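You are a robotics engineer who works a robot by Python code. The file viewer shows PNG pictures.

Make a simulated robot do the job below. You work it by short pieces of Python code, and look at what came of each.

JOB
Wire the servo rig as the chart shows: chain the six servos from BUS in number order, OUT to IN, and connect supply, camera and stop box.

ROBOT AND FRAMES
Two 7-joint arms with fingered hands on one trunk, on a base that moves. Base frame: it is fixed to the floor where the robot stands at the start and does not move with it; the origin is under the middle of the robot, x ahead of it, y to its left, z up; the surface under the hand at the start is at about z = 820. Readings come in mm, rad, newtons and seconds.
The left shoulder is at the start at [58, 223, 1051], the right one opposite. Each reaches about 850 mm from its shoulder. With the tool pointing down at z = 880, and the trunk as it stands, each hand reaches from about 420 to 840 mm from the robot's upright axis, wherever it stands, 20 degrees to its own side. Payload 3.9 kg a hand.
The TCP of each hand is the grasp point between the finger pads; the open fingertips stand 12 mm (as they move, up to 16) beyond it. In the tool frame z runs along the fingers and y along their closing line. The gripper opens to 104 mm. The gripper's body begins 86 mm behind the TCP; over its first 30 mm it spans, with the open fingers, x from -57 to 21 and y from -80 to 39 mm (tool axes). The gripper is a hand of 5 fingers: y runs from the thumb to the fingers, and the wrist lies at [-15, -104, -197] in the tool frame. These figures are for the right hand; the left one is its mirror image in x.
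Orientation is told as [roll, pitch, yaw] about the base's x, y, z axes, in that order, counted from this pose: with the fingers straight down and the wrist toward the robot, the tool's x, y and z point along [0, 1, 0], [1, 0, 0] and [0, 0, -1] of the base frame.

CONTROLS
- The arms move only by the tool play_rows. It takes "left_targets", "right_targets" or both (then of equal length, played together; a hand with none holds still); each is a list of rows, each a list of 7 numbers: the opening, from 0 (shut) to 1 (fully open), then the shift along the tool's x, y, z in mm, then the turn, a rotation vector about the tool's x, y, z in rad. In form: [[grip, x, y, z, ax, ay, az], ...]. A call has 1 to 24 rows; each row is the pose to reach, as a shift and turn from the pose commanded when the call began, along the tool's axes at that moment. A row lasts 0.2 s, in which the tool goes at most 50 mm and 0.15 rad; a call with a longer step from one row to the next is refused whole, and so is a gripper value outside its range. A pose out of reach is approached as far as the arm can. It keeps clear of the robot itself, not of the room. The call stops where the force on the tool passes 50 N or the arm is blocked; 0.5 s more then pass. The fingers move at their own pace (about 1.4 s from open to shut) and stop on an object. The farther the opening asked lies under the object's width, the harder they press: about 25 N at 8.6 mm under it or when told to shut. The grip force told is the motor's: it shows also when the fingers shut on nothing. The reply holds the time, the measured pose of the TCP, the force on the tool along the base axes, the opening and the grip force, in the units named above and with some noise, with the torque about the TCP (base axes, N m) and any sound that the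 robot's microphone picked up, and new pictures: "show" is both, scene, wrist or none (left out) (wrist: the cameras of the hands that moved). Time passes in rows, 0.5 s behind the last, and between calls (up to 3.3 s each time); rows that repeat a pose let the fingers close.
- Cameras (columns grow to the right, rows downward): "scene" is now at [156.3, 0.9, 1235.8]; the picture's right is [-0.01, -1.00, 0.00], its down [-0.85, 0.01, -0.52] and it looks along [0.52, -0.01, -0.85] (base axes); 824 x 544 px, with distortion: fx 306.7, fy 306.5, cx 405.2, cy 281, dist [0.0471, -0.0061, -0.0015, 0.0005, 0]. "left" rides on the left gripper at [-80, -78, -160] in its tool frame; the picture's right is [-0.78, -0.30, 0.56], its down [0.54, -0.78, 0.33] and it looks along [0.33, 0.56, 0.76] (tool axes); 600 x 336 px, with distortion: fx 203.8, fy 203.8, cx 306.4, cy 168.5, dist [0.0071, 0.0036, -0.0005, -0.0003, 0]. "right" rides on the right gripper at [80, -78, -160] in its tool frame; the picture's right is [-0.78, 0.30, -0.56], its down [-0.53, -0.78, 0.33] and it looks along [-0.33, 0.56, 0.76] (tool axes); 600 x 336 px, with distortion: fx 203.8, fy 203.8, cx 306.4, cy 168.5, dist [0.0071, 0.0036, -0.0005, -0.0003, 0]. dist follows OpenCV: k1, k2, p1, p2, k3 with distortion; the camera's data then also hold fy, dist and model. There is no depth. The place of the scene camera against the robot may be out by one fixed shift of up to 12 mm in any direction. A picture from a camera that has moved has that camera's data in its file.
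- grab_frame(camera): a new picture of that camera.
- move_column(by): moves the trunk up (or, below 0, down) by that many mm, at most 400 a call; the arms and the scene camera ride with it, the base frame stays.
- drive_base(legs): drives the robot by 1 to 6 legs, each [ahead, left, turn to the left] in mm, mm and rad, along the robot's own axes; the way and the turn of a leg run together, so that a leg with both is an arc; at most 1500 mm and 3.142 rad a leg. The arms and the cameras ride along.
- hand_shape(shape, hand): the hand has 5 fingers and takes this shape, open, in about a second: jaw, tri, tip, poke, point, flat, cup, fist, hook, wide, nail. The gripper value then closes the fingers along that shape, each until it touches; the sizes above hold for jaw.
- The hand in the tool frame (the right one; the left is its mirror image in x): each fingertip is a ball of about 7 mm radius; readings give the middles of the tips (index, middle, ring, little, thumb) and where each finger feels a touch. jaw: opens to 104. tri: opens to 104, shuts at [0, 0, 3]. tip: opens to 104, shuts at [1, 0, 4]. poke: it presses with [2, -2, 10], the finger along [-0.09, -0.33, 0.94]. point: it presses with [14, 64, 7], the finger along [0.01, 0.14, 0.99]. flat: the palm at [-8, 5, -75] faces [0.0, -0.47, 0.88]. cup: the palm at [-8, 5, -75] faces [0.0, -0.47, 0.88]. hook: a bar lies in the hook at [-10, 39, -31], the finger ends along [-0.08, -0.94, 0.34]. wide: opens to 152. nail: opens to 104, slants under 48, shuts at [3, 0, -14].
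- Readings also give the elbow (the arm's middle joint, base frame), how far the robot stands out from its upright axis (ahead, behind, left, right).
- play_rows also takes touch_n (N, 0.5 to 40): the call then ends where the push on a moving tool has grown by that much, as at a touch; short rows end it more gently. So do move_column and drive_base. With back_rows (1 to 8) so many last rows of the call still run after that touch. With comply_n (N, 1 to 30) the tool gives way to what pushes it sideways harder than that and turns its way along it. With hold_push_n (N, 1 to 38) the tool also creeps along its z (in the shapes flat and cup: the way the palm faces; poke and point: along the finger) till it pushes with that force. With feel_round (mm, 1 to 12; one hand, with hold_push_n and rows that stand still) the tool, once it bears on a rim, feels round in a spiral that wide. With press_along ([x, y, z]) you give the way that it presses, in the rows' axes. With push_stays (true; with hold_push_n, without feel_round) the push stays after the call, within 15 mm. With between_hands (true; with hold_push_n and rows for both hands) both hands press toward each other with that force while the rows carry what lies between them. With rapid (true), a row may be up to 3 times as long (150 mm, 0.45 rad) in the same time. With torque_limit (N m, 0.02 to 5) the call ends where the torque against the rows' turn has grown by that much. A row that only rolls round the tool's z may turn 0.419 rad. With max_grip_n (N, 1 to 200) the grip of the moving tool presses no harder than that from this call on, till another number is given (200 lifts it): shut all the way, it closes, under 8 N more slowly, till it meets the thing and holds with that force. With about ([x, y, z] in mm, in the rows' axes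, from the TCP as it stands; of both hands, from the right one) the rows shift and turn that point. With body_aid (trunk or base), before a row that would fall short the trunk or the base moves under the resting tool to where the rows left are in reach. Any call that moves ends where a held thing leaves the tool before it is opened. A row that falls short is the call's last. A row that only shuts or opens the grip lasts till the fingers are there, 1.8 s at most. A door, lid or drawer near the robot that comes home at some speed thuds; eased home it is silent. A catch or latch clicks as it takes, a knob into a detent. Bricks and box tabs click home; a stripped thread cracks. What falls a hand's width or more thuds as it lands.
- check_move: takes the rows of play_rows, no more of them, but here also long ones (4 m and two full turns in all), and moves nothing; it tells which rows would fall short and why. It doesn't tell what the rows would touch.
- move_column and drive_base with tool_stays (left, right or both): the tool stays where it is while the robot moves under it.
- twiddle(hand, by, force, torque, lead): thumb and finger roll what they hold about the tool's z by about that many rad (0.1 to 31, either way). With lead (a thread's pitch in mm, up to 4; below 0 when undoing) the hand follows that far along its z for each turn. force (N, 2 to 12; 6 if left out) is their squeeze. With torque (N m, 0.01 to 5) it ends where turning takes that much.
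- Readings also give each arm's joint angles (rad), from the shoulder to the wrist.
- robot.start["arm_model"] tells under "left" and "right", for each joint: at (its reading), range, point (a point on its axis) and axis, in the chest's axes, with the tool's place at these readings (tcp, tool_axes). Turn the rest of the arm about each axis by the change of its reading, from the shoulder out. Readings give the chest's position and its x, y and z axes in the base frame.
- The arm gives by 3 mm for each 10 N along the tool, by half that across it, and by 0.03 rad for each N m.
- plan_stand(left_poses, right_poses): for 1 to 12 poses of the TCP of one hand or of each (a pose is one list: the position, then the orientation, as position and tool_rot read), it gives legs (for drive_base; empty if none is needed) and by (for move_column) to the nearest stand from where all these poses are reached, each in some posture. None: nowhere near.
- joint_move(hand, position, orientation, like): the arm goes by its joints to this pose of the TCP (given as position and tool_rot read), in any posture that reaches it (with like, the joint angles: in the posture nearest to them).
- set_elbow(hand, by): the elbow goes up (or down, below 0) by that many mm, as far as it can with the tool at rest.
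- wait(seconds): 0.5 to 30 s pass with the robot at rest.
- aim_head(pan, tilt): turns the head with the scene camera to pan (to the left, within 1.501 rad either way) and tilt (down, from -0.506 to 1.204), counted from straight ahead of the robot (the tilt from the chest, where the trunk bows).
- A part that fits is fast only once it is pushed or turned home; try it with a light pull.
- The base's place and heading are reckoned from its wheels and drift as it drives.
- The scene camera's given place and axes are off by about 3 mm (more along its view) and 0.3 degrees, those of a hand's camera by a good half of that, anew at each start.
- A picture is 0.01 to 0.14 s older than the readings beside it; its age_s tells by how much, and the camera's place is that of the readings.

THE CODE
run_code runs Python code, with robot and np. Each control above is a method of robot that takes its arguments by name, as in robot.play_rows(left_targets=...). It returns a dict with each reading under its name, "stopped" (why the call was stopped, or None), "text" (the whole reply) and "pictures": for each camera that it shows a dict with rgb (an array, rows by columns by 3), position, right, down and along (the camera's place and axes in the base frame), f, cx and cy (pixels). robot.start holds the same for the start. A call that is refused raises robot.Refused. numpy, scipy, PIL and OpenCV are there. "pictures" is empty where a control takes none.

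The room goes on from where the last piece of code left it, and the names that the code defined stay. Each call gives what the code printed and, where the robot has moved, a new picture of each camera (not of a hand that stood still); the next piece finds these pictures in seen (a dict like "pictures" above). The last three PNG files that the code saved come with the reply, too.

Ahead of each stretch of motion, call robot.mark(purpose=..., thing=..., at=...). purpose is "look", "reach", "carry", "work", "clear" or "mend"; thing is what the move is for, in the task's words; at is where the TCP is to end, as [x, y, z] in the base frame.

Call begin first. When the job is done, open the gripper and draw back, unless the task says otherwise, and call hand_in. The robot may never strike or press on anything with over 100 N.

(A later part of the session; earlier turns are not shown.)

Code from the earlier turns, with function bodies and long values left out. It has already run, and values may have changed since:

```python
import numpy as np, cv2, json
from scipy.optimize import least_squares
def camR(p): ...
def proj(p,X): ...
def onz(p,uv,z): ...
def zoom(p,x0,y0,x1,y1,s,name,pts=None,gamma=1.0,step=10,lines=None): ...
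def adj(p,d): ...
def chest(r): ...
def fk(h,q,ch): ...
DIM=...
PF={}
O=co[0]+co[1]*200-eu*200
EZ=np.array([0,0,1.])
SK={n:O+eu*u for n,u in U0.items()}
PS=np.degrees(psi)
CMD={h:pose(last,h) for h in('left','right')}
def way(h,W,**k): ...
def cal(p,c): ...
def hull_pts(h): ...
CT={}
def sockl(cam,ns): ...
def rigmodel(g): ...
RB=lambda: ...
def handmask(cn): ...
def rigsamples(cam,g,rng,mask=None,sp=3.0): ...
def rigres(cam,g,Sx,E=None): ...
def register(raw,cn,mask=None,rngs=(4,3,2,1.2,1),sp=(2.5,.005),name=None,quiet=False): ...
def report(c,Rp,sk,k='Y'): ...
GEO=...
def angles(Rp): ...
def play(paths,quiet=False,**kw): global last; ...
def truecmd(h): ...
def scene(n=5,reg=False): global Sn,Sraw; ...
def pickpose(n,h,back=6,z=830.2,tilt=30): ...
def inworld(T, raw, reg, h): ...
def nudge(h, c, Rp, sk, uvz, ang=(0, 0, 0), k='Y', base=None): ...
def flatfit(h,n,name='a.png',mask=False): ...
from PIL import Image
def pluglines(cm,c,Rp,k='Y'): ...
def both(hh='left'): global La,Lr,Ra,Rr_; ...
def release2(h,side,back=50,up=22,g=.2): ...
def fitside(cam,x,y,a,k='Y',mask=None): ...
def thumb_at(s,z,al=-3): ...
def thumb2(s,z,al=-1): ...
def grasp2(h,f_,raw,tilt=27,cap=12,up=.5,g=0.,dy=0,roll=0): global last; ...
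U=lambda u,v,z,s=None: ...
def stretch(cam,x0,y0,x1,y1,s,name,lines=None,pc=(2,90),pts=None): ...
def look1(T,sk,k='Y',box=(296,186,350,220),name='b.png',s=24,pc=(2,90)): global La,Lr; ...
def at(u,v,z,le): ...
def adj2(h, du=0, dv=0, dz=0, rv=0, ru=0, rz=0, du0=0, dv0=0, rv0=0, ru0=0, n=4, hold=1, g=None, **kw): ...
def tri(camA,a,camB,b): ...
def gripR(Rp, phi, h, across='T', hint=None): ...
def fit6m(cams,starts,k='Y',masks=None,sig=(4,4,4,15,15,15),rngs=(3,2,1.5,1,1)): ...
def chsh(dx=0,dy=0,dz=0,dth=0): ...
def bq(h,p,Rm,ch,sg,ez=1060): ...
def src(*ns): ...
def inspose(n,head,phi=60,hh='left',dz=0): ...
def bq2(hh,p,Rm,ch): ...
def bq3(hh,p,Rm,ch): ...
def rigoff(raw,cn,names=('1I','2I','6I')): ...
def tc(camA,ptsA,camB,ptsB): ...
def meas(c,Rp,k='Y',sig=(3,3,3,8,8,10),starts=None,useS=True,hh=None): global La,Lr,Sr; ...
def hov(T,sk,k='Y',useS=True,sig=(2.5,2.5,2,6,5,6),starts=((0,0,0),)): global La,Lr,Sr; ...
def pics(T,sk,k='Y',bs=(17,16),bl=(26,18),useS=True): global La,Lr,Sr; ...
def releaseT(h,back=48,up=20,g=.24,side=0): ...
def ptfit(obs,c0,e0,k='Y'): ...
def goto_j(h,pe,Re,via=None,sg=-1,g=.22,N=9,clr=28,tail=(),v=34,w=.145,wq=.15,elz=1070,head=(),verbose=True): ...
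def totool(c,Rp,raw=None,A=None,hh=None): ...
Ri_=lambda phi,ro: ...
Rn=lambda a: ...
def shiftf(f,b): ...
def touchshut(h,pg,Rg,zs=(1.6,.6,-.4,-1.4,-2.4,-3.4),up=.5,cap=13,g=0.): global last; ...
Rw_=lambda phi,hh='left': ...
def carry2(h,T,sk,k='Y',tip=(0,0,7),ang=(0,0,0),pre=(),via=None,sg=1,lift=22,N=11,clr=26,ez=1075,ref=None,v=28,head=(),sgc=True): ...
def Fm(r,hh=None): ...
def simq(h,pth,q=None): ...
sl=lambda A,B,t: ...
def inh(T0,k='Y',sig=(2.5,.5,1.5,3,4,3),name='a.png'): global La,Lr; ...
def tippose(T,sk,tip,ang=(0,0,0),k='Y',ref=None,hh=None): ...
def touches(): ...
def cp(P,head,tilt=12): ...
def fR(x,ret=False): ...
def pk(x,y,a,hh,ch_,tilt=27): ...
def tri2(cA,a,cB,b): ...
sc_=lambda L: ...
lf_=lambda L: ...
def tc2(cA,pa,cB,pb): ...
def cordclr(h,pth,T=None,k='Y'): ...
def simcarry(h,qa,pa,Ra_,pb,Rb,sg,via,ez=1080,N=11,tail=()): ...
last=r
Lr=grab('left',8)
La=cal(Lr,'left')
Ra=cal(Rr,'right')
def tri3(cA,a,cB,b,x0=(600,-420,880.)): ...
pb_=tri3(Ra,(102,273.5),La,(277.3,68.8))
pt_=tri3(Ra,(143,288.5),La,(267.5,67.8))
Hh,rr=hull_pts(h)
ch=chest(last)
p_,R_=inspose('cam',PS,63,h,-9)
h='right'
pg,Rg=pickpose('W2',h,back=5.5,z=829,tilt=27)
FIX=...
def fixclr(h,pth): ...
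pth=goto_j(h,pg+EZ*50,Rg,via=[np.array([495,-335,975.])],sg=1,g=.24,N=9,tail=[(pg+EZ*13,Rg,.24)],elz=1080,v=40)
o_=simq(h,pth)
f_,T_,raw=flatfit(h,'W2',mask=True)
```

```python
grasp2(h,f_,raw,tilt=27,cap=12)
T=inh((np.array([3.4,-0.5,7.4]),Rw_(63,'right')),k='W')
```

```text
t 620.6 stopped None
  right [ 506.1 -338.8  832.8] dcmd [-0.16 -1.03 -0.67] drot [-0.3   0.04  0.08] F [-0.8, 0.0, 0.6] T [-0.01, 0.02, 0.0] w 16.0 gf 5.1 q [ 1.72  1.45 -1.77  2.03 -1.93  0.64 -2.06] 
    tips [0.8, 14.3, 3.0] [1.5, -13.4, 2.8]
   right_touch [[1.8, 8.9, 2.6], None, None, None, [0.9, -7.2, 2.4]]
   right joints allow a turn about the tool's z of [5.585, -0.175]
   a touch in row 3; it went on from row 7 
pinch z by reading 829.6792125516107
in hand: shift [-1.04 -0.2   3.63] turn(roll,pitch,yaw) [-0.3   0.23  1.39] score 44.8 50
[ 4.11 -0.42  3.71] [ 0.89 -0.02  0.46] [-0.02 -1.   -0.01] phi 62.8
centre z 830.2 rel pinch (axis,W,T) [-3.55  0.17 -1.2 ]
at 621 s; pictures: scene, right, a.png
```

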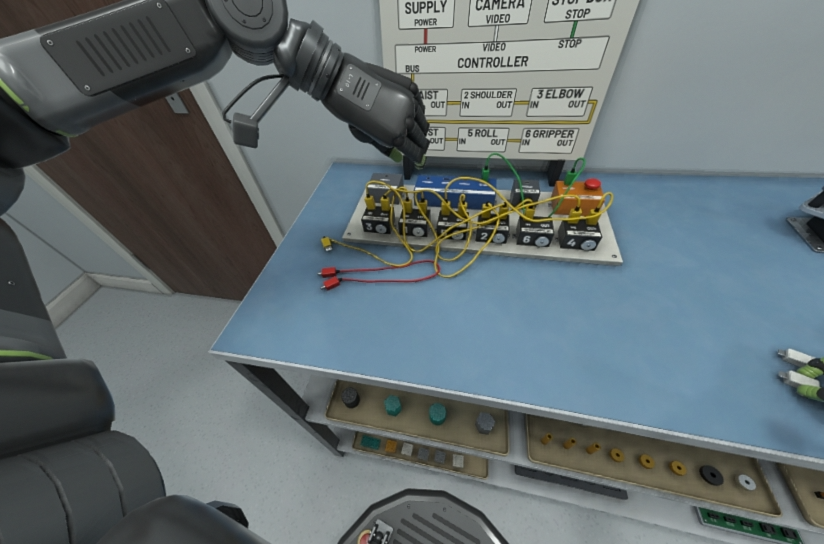

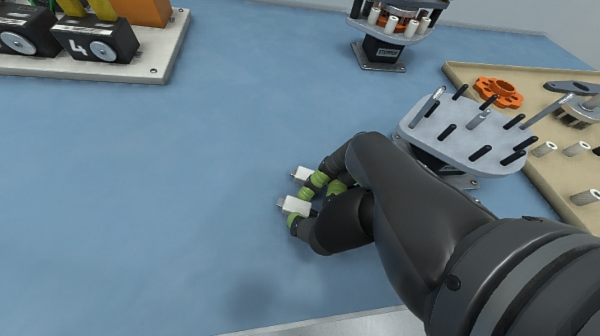

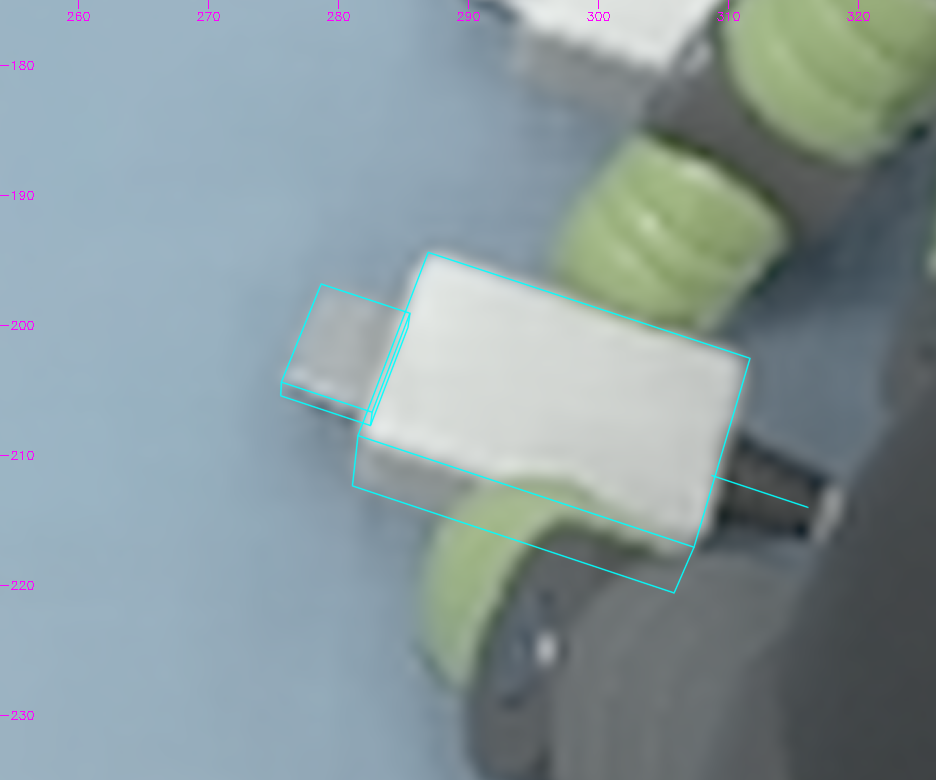

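```python
DIM['W'].update(L=25.7,W=15.75,H=10.3,nl=6.9)
T=inh((np.array([2.4,1.3,7.4]),Rw_(63,'right')),k='W',name='b.png')
sk=SK['cam']; T=(np.array([2.5,1.3,7.3]),Rw_(63,'right'))
pth=carry2(h,T,sk,k='W',tip=(0,-4,34),ang=(0,0,0),pre=[(0,-50,80)],via=[np.array([495,-250,915.]),np.array([520,-110,965.]),np.array([610,-5,990.])],sg=1,lift=28,ez=1060,sgc=False,N=13)
o_=simq(h,pth); cordclr(h,pth,T,'W'); cordclr(h,[(*tippose(T,sk,(0,0,-7),k='W'),0)]); fixclr(h,pth)
print('elbow',[fk(h,q[:7],ch)[2][3].round().tolist() for q in o_[::4]]); print(o_[::3,4:7].round(2).tolist())
```

```text
in hand: shift [ 0.03 -0.05 -0.06] turn(roll,pitch,yaw) [ 0.24 -0.66  1.54] score 47.0 50
[2.42 1.21 7.41] [ 0.9  -0.03  0.44] [-0.02 -1.   -0.02] phi 63.7
centre z 826.2 rel pinch (axis,W,T) [-3.66  1.82  2.92]
cost 4.7
[ 1.77  1.46 -1.72  2.05 -1.86  0.72 -2.1 ] [ 506. -338.  861.] 106 1061 nose head   79 elev    0 | z head   79 tilt   27 | y head  -10 elev   0
[ 1.78  1.37 -1.65  2.04 -1.65  0.89 -1.59] [ 503. -285.  890.] 106 1065 nose head   57 elev   12 | z head   87 tilt   46 | y head  -27 elev -23
[ 1.79  1.24 -1.58  2.02 -1.47  1.   -1.07] [ 504. -223.  920.] 106 1069 nose head   33 elev   11 | z head   83 tilt   62 | y head  -42 elev -48
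[ 1.79  1.07 -1.52  1.98 -1.34  1.01 -0.53] [ 516. -149.  949.] 106 1073 nose head   14 elev    0 | z head   74 tilt   74 | y head  -73 elev -71
[ 1.77  0.86 -1.49  1.88 -1.29  0.93  0.04] [548. -79. 972.] 106 1075 nose head   -3 elev  -16 | z head   60 tilt   80 | y head -175 elev -72
[ 1.76  0.66 -1.47  1.72 -1.33  0.78  0.63] [598. -22. 985.] 106 1073 nose head  -19 elev  -38 | z head   42 tilt   79 | y head  144 elev -50
[ 1.74  0.48 -1.47  1.51 -1.44  0.62  1.24] [659.  16. 985.] 105 1067 nose head  -35 elev  -63 | z head   25 tilt   73 | y head  123 elev -24
[ 1.71  0.32 -1.49  1.26 -1.6   0.44  1.86] [719.  41. 978.] 106 1060 nose head   13 elev  -88 | z head   13 tilt   63 | y head  103 elev   0
min clear [49. 93. 65. 16. 14. 22. 51. 35. 51. 41. 81. 70.]
tip [[296, -341, -31], [279, -336, -5], [257, -329, 11], [233, -320, 27], [206, -309, 42], [175, -295, 57], [141, -277, 71], [110, -256, 82], [84, -231, 89], [63, -204, 94], [45, -177, 96], [32, -149, 95], [22, -121, 91], [14, -93, 87], [5, -66, 82], [0, -51, 80], [0, -33, 63], [0, -15, 45], [0, -4, 34]]
37 rows: every row is in reach
camdist min 106.0 err 0.001 q end [ 1.64  0.18 -1.5   0.95 -1.26  0.41  1.42] clear [49. 93. 65. 16. 14. 22. 51. 35. 51. 41. 81. 70.]
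cord clear [41. 70. 50. 84. 73. 66. 93. 39. 39. 41. 97. 61. 36. 51. 37. 66. 52.] at end [ 41.  70.  50. 107. 102.  92.  93.  42.  39.  41.  97.  61.  36.  51.  37.  77.  83.]
cord clear [26. 33.  9. 97. 96. 85. 72. 32. 19. 10. 75. 30. 20. 11.  7. 72.] at end [26. 33.  9. 97. 96. 85. 72. 32. 19. 10. 75. 30. 20. 11.  7. 72.]
fixture clear [188. 144. 119.  73.  78.  81.  56.  69.  80. 121.  80. 185.]
elbow [[125.0, -570.0, 1055.0], [146.0, -565.0, 1060.0], [183.0, -554.0, 1065.0], [236.0, -529.0, 1071.0], [290.0, -488.0, 1078.0], [332.0, -441.0, 1083.0], [360.0, -394.0, 1086.0], [380.0, -346.0, 1089.0], [389.0, -316.0, 1067.0], [394.0, -285.0, 1032.0]]
[[-1.89, 0.68, -2.08], [-1.74, 0.82, -1.81], [-1.6, 0.94, -1.44], [-1.46, 1.0, -1.04], [-1.35, 1.0, -0.61], [-1.28, 0.94, -0.17], [-1.26, 0.84, 0.25], [-1.27, 0.71, 0.67], [-1.31, 0.57, 1.08], [-1.36, 0.43, 1.51], [-1.4, 0.32, 1.82], [-1.32, 0.36, 1.6], [-1.26, 0.41, 1.42]]
at 621 s; pictures: scene, b.png
```

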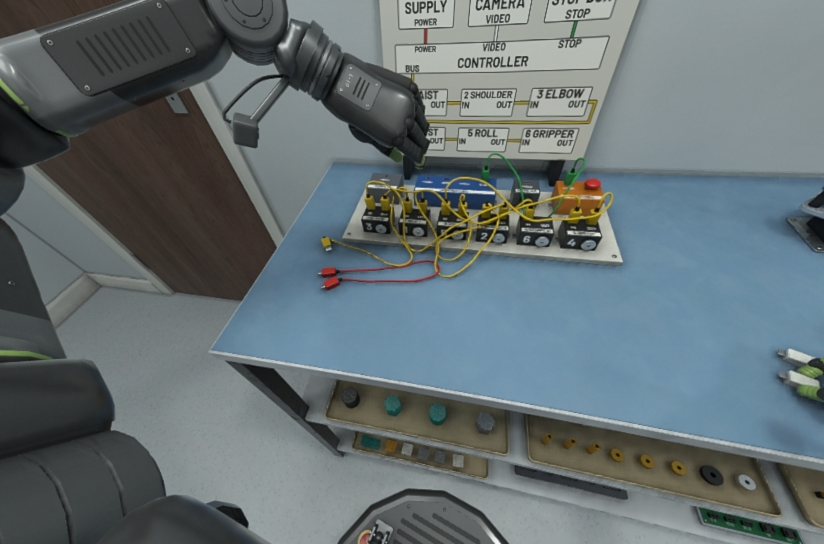

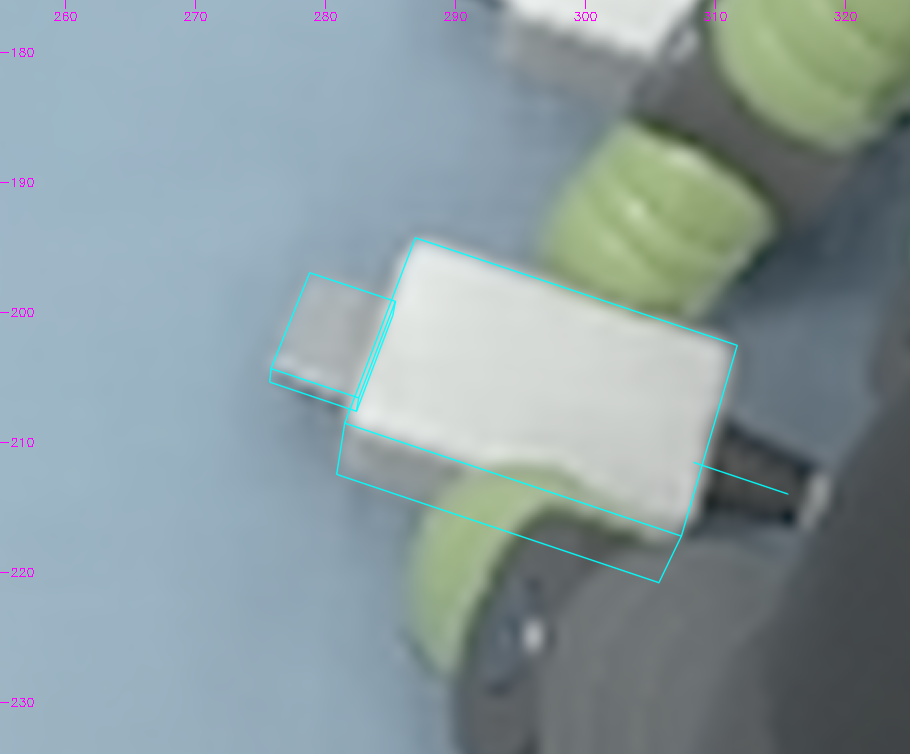

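```python
robot.mark(purpose='carry',thing='white lead plug to the camera VIDEO socket',at=[float(x) for x in tippose(T,sk,(0,0,-7),k='W')[0]])
r=play({h:pth})
print(last['right_touch'],r.get('heard'))
T2=inh(T,k='W',name='c.png',sig=(2,.7,1.2,3,3,4))
c,Rp=pics(T2,sk,k='W',bs=(22,24),bl=(40,26)); touches()
```

```text
t 630.4 stopped None
  right [763.3  52.6 931. ] dcmd [-0.85  0.4  -1.48] drot [-0.12  0.    0.08] F [-0.1, 0.7, -0.2] T [0.0, -0.01, 0.02] w 15.6 gf 5.4 q [ 1.72  0.19 -1.64  0.97 -1.06  0.34  1.36] 
    tips [1.0, 12.7, 2.9] [0.5, -14.2, 2.3]
   right_touch [[0.9, 7.6, 3.3], None, None, None, [1.8, -7.7, 1.7]]
   right joints allow a turn about the tool's z of [3.316, -1.396]
[[0.9, 7.6, 3.3], None, None, None, [1.8, -7.7, 1.7]] None
in hand: shift [-0.11  0.32  0.56] turn(roll,pitch,yaw) [-0.71  0.32  3.62] score 39.9 47
[2.64 0.67 6.77] [ 0.89 -0.06  0.46] [-0.06 -1.   -0.02] phi 62.7
centre z 928.7 rel pinch (axis,W,T) [-3.57  1.37  2.21]
tip rel socket (u,v,z) [ 2.16 -1.13 35.46] axis [ 0.07  0.01 -1.  ] width dir [1.   0.01 0.07]
angles [-3.84  0.54  0.48]
touch pts [array([-7.7, -7.6, 55.5]), array([ 7.6, -9.4, 55.4])] mid [-0.05 -8.5  55.45]
at 630 s; pictures: scene, right, c.png, a.png, b.png
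```

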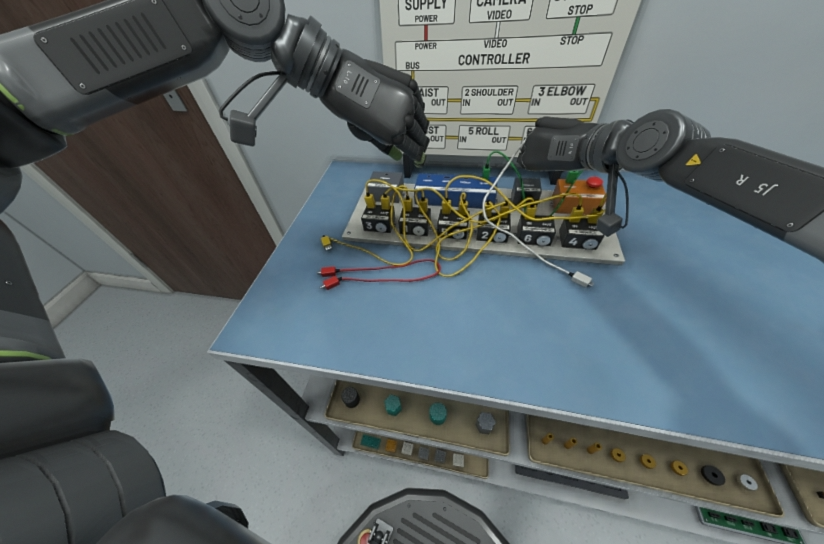

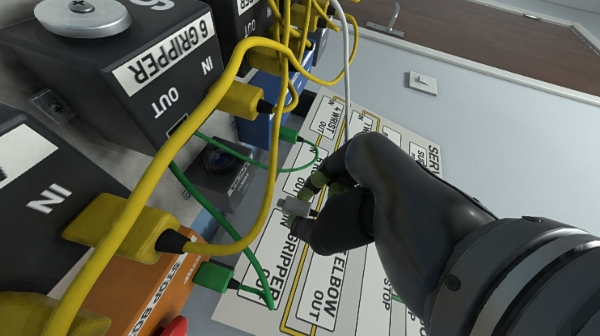

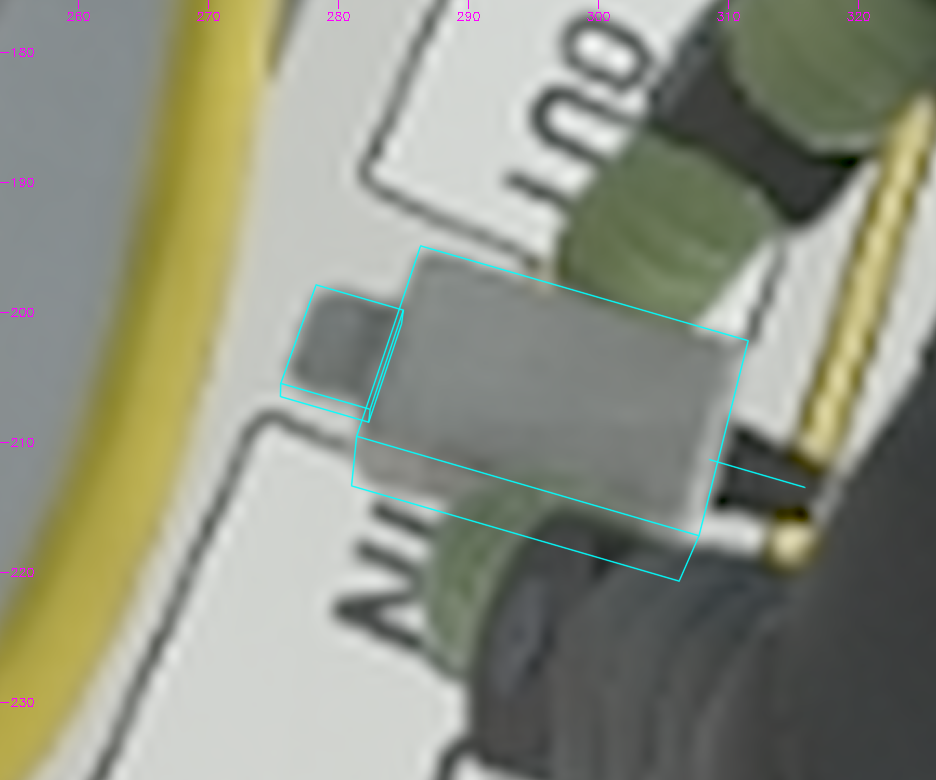

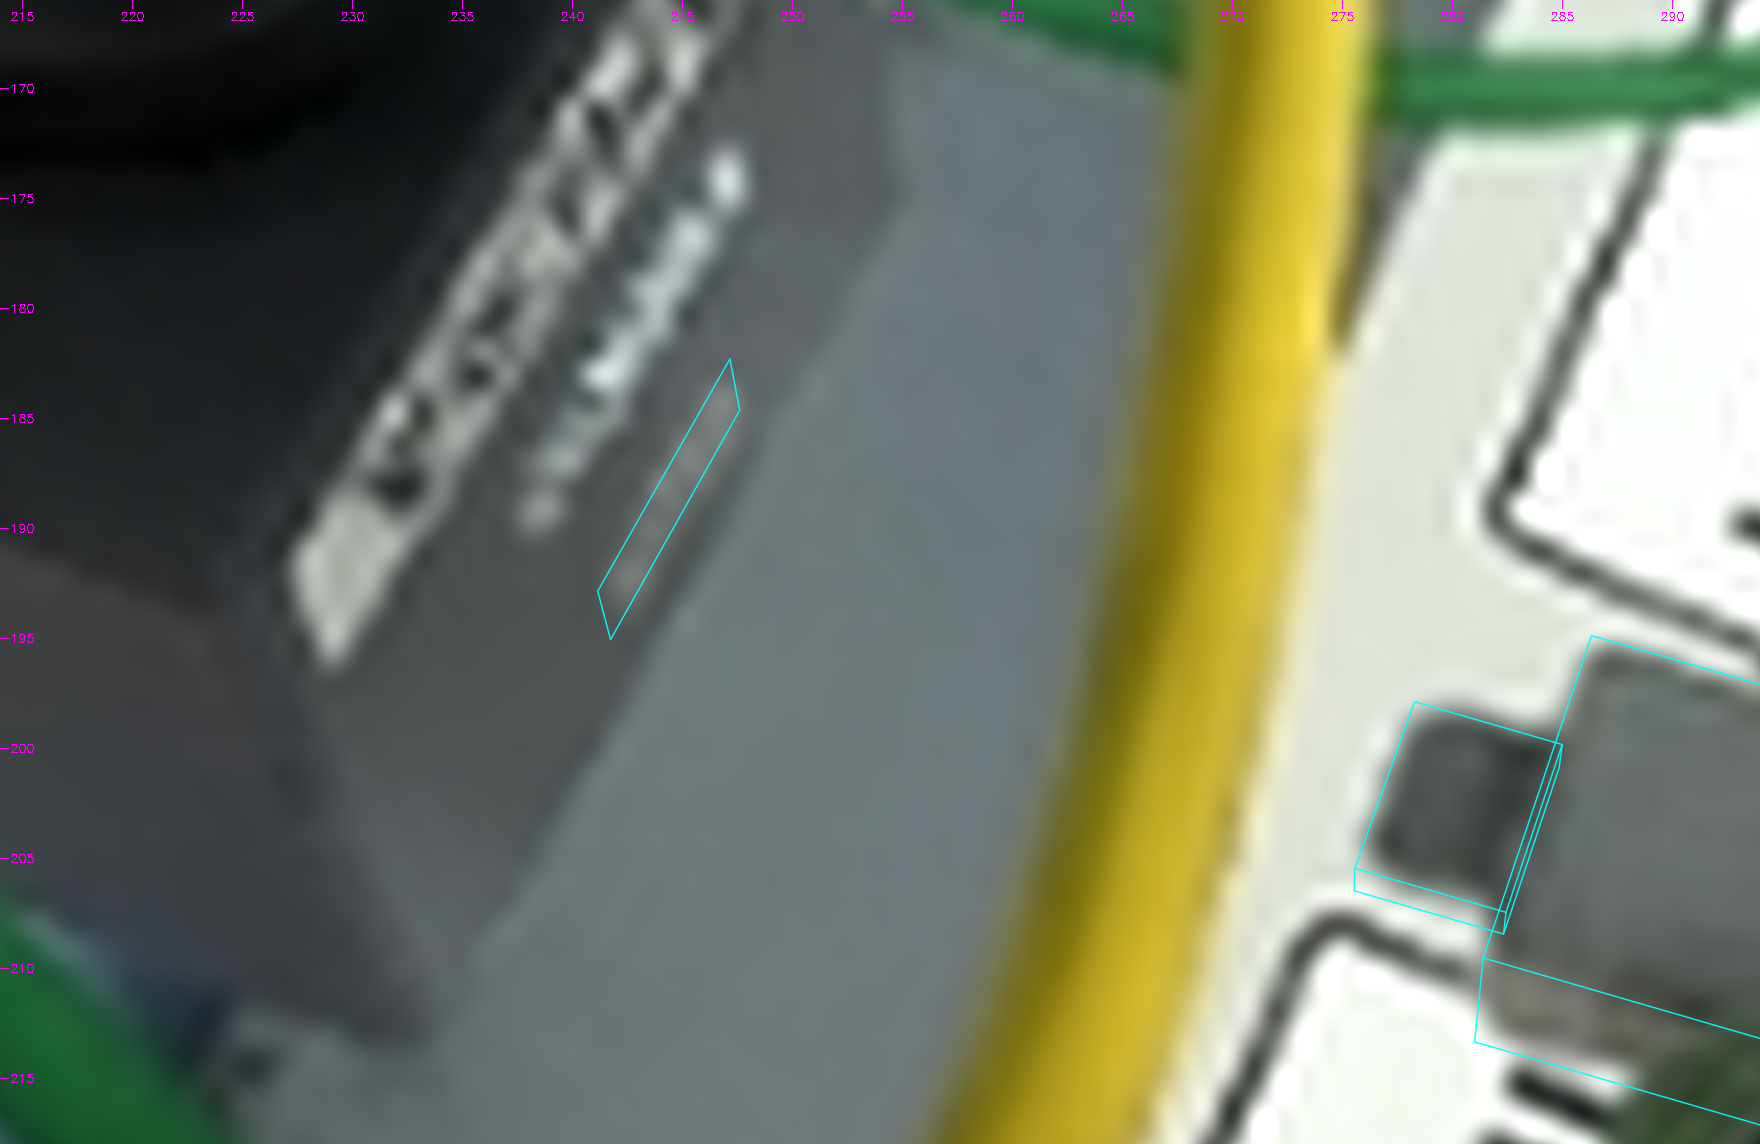

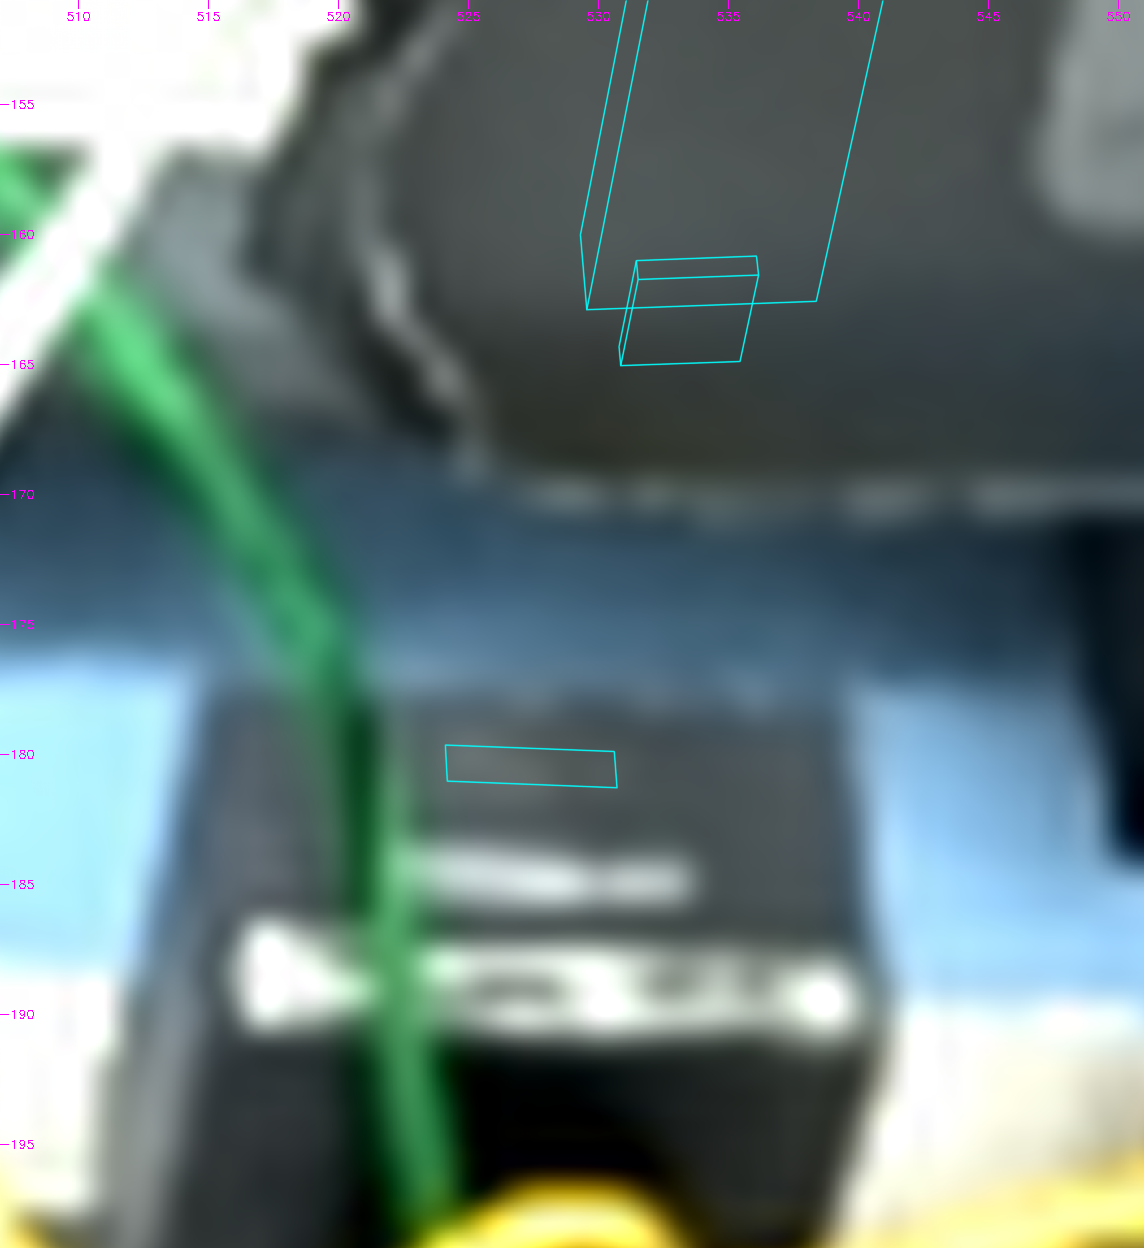

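```python
A=rigoff(Lr,h,names=('6I','4I','cam'))
A=register(Lr,h,sp=(3,.004),name='a.png')
c,Rp=inworld(T2,Lr,A,h); report(c,Rp,sk,'W')
Sr=rigoff(Sraw,'scene',names=('3I','2I','4O','cam'))
```

```text
register right N 294 med 0.1575 shift(u,v,z) [ 0.85  0.77 -0.02] turn mrad [-1.13 -1.48 -6.4 ]
right rig seen displaced by [[-1.5, -1.2, 0.2], [-1.5, -0.7, 0.1], [-2.2, -1.2, 0.4]] ('tag-reading (rig axes)', array([-0.32,  2.62,  3.11]))
register right N 294 med 0.17149999999999999 shift(u,v,z) [ 0.81  0.87 -0.44] turn mrad [ 1.19 -1.63 -5.67]
tip rel socket (u,v,z) [ 2.14 -1.13 35.47] axis [ 0.07  0.01 -1.  ] width dir [1.   0.01 0.07]
register scene N 230 med 0.13649999999999998 shift(u,v,z) [-0.57 -0.75  1.15] turn mrad [ 0.92  0.54 -0.86]
scene rig seen displaced by [[0.4, 0.2, -1.7], [0.4, 0.4, -1.6], [0.4, 0.6, -1.5], [0.3, 0.5, -1.6]]
at 630 s; pictures: a.png
```

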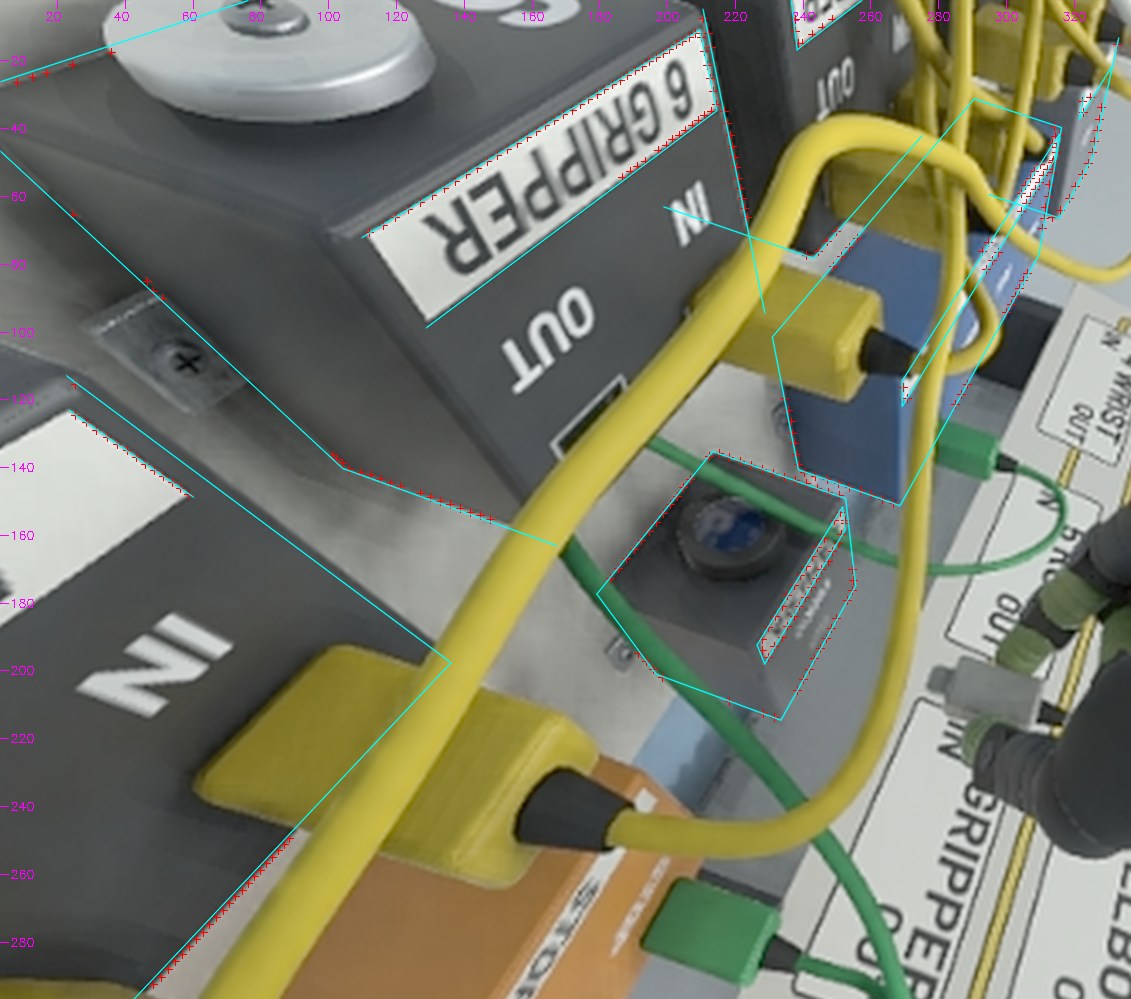

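```python
T=T2; CMD[h]=(truecmd(h),CMD[h][1])
a1=nudge(h,c,Rp,sk,(0,-0.1,5),(3.8,-0.5,-0.5),k='W')
pth=way(h,[a1],v=10,w=.08)
r=play({h:pth+[pth[-1]]},touch_n=4)
T2=inh(T,k='W',name='c.png',sig=(1.5,.5,1.,3,3,3))
c,Rp=pics(T2,sk,k='W',bs=(16,16),bl=(26,18)); touches()
```

```text
t 632.1 stopped None
  right [764.1  54.1 901. ] dcmd [-0.26  0.66 -0.26] drot [-0.54 -0.04  0.21] F [-0.2, 0.0, -0.8] T [0.02, 0.0, 0.04] w 16.3 gf 5.1 q [ 1.62  0.19 -1.56  0.94 -1.03  0.33  1.26] 
    tips [1.0, 12.7, 2.9] [0.5, -14.2, 2.3]
   right_touch [[1.5, 7.7, 3.2], None, None, None, [1.2, -8.2, 1.8]]
   right joints allow a turn about the tool's z of [2.793, -1.396]
in hand: shift [-2.04 -0.1   0.54] turn(roll,pitch,yaw) [0.09 0.02 1.48] score 19.0 25
[1.07 0.76 5.35] [ 0.88 -0.09  0.46] [-0.08 -1.   -0.03] phi 62.6
centre z 899.1 rel pinch (axis,W,T) [-1.49  1.38  1.66]
tip rel socket (u,v,z) [-2.02 -4.39  7.36] axis [ 0.04  0.01 -1.  ] width dir [1.   0.01 0.04]
angles [-2.15  0.31  0.69]
touch pts [array([-9.2, -6.8, 25.4]), array([ 6.7, -8. , 25.4])] mid [-1.25 -7.4  25.4 ]
at 632 s; pictures: scene, right, c.png, a.png, b.png
```

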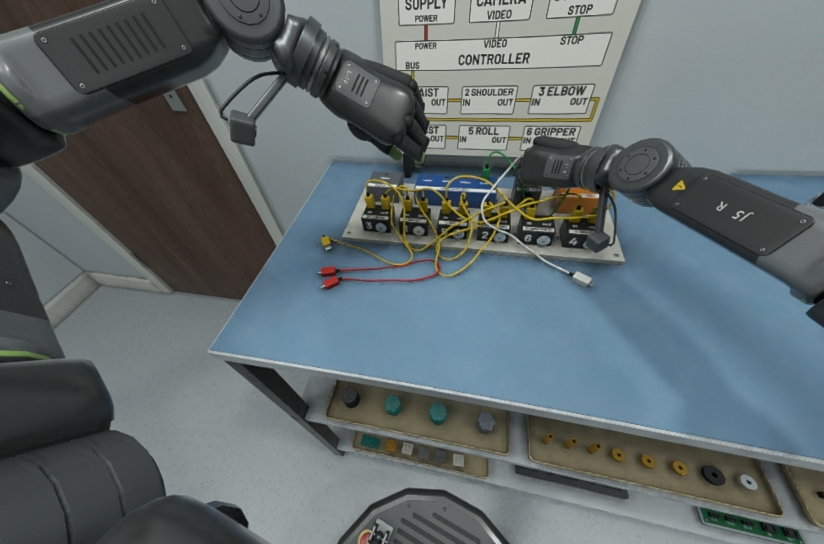

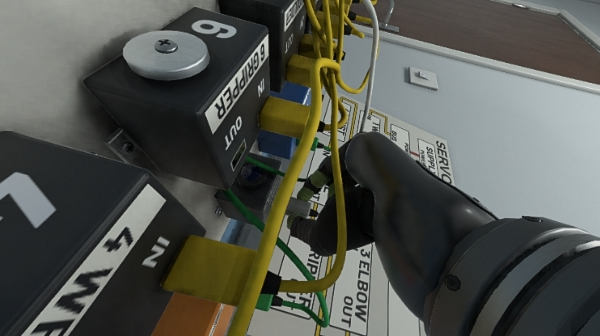

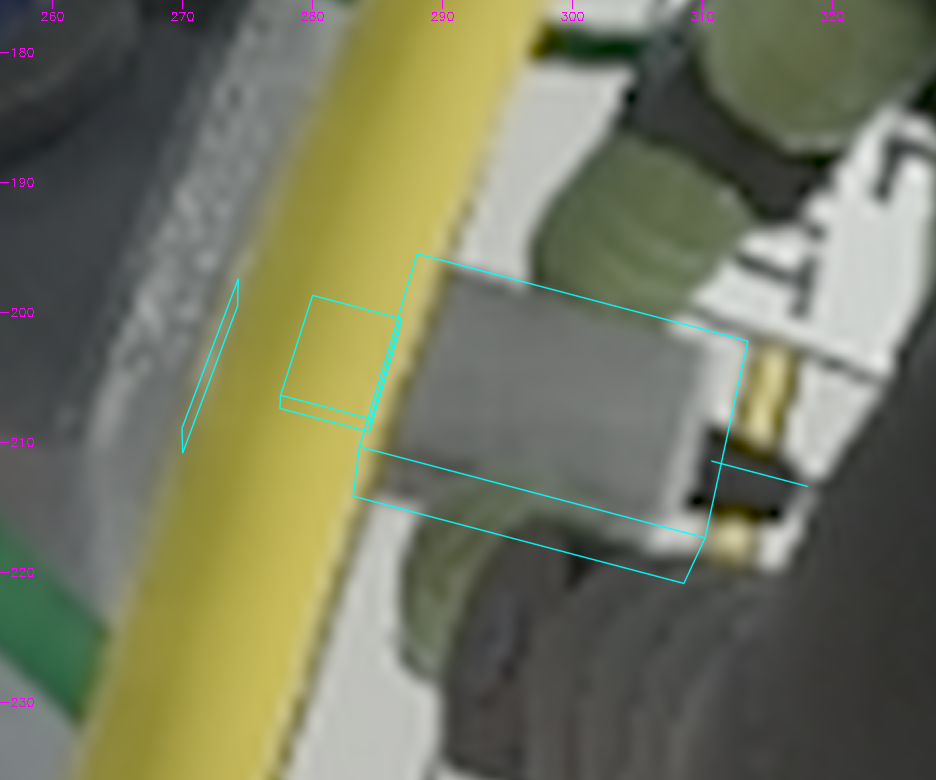

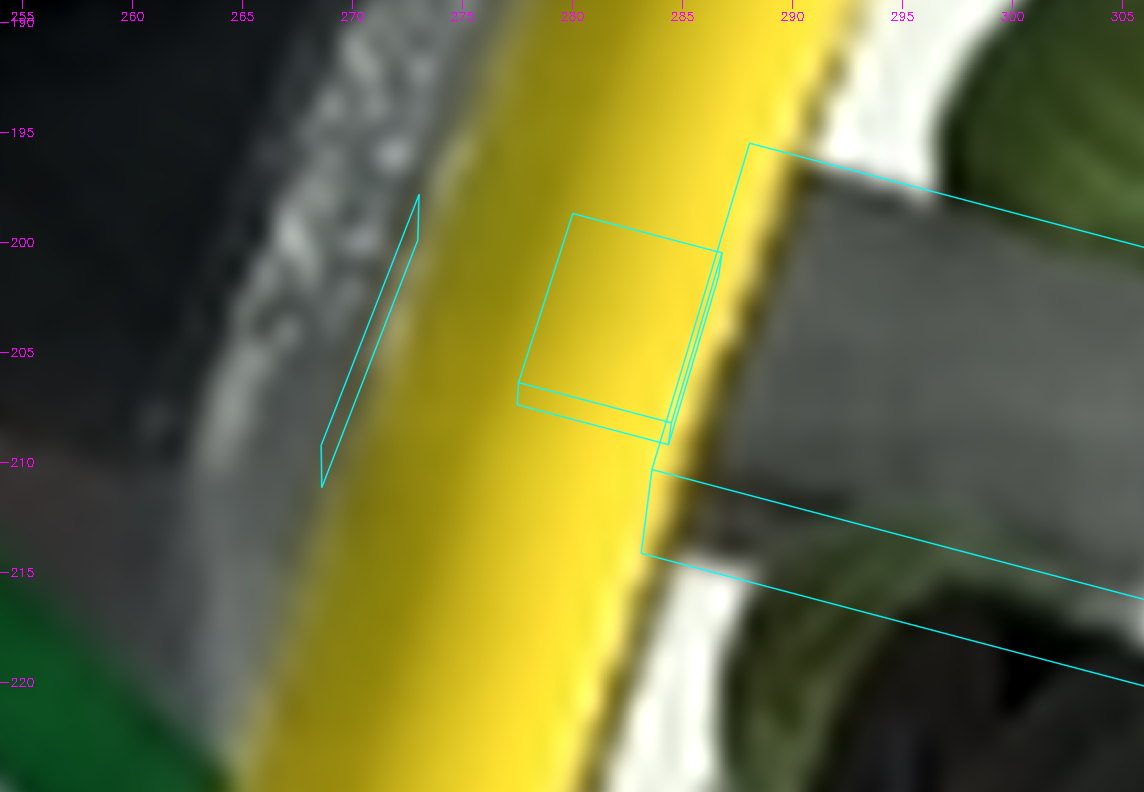

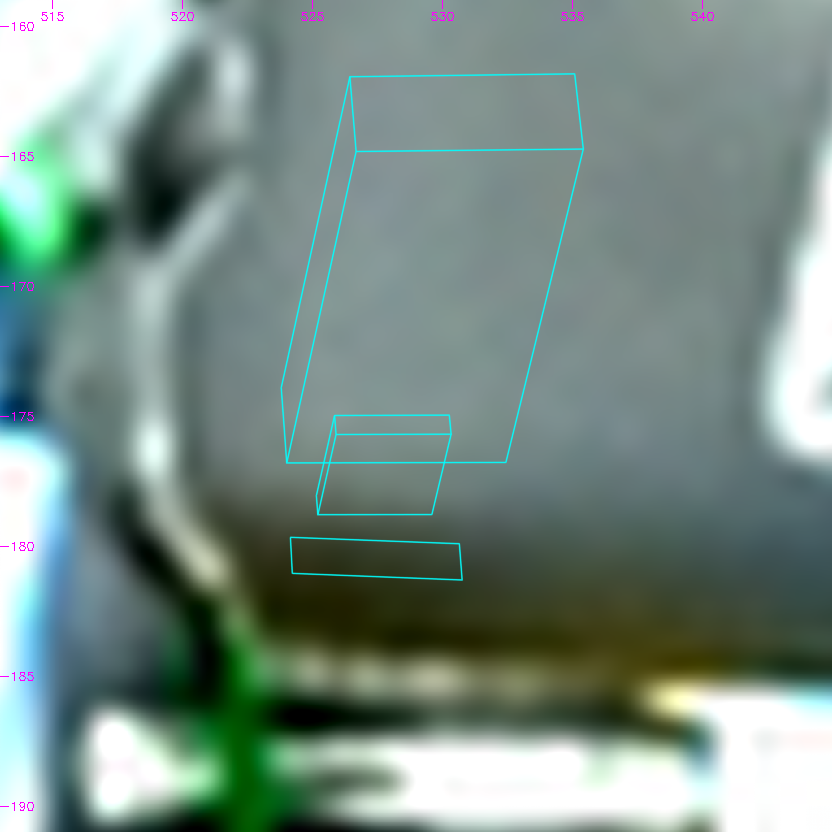

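```python
A=rigoff(Lr,h,names=('6I','4I','cam'))
A=register(Lr,h,sp=(3,.004),name='a.png')
c,Rp=inworld(T,Lr,A,h); report(c,Rp,sk,'W'); print(angles(Rp))
c0_=cal(Lr,h); c_,Rp_=inworld(T,Lr,c0_,h); print('tag only'); report(c_,Rp_,sk,'W')
stretch(A,255,180,320,225,18,'b.png',lines=sockl(A,['cam'])+pluglines(A,c,Rp,'W'),pc=(2,95))
```

```text
register right N 98 med 0.1925 shift(u,v,z) [ 0.31 -0.26 -0.15] turn mrad [4.48 1.54 3.74]
right rig seen displaced by [[0.0, 0.4, -0.3], [0.0, 0.1, -0.2], [0.5, 0.4, -0.8]] ('tag-reading (rig axes)', array([0.2 , 1.13, 1.49]))
register right N 104 med 0.22749999999999998 shift(u,v,z) [ 0.34 -0.49  0.53] turn mrad [ 6.63 -8.09  5.29]
tip rel socket (u,v,z) [-2.54 -3.85  5.28] axis [ 0.01  0.01 -1.  ] width dir [1.   0.01 0.01]
[-0.68  0.26  0.78]
tag only
tip rel socket (u,v,z) [-2.05 -3.09  4.14] axis [ 0. -0. -1.] width dir [1.   0.01 0.  ]
at 632 s; pictures: a.png, b.png
```

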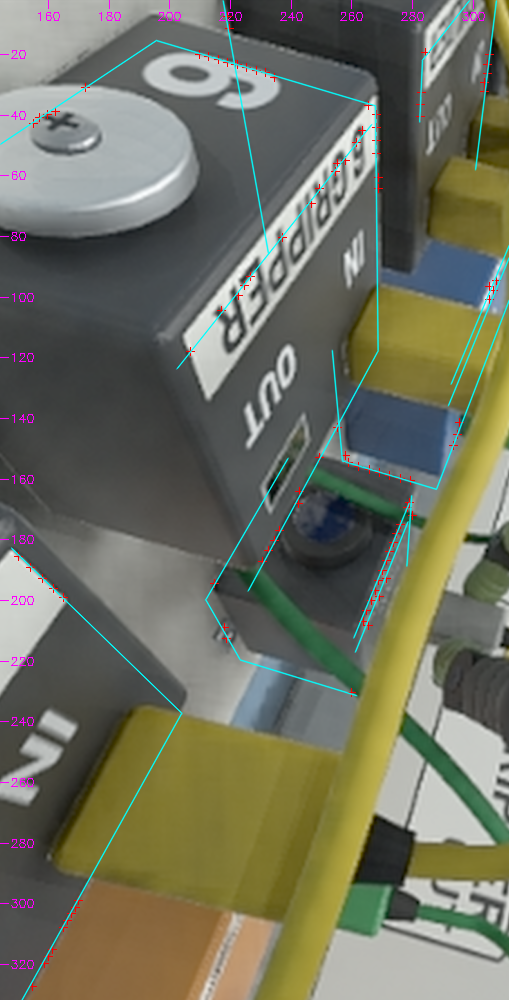

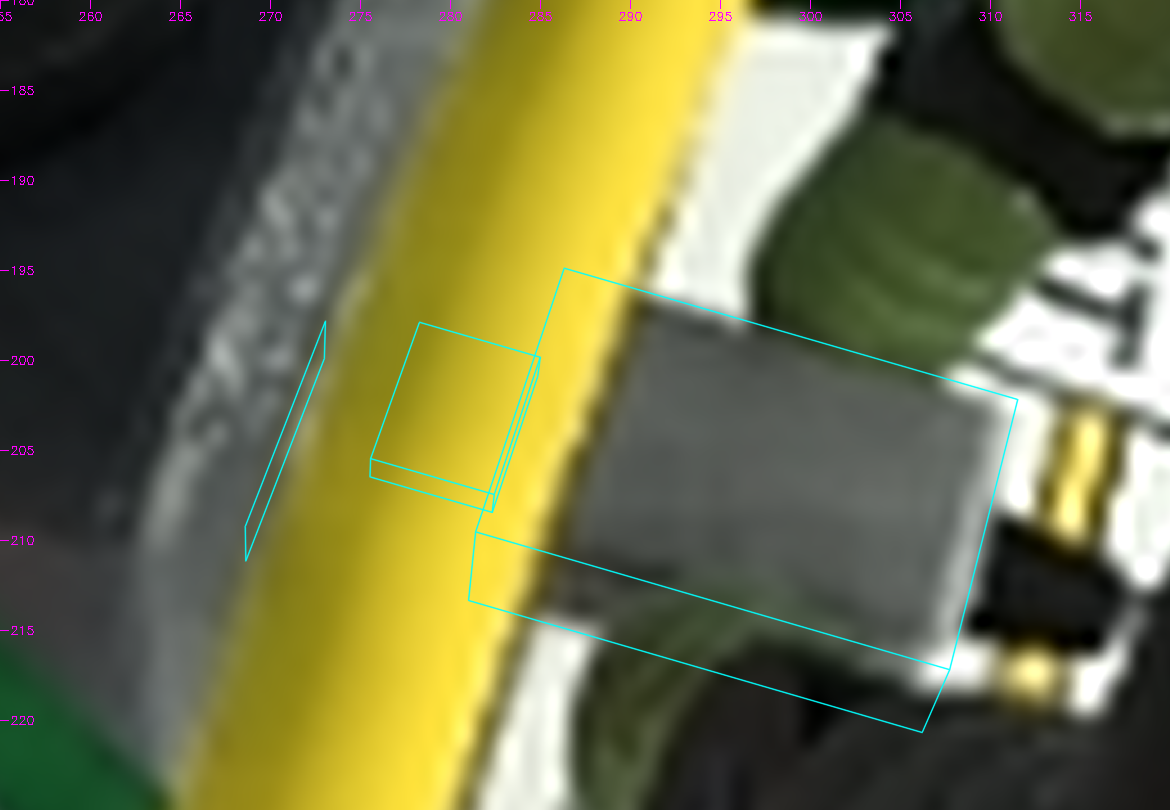

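```python
def regms(raw,cn,starts=None,name=None,sp=(3,.005),mask=None):
    cam0=cal(raw,cn); E=rigmodel(GEO)[0]; mask=handmask(cn) if mask is None else mask; out=[]
    starts=starts or [(a,b,c_) for a in(-1.5,0,1.5) for b in(-2,0,2) for c_ in(-1.5,0,1.5)]
    for s in starts:
        d=np.r_[np.array(s,float)@RB(),0,0,0]
        try:
            for rng in (4,2.5,1.5,1):
                Sx=rigsamples(adj(cam0,d),GEO,rng,mask)
                so=least_squares(lambda d:np.r_[rigres(adj(cam0,d),GEO,Sx,E)/.35,d[:3]/sp[0]*2,d[3:]/sp[1]*2],d,loss='cauchy',x_scale=[1,1,1,.003,.003,.003]); d=so.x
        except Exception: continue
        out.append((float(np.sum(1/(1+so.fun[:-6]**2))),d,Sx))
    out.sort(key=lambda x:-x[0]); print([(round(o[0]),(RB()@o[1][:3]).round(1).tolist()) for o in out[:5]])
    cam=adj(cam0,out[0][1]); Sx=out[0][2]; cam['Sx']=Sx; print('turn mrad',RB()@camR(cam0)@out[0][1][3:]*1e3)
    if name:
        uv=Sx[2]; x0,y0=uv.min(0)-5; x1,y1=uv.max(0)+5; zoom(raw,int(x0),int(y0),int(x1),int(y1),min(1400/(x1-x0),1000/(y1-y0)),name,pts=uv,lines=[proj(cam,O+E[i]@RB()) for i in np.unique(Sx[0])],gamma=.6,step=20)
    return cam
import time; t0=time.time()
A=regms(Lr,h,name='a.png'); print(time.time()-t0)
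c,Rp=inworld(T,Lr,A,h); report(c,Rp,sk,'W'); print(angles(Rp))
stretch(A,255,180,320,225,18,'b.png',lines=sockl(A,['cam'])+pluglines(A,c,Rp,'W'),pc=(2,95))
```

```text
[(279, [2.1, 2.0, 0.4]), (279, [2.1, 2.0, 0.4]), (279, [2.1, 2.0, 0.4]), (278, [2.1, 2.0, 0.4]), (278, [2.1, 2.0, 0.4])]
turn mrad [-0.89  0.15 -3.36]
11.358893871307373
tip rel socket (u,v,z) [ 0.69 -0.84  4.37] axis [ 0. -0. -1.] width dir [1.   0.01 0.  ]
[-0.2  -0.17  0.29]
at 632 s; pictures: a.png, b.png
```

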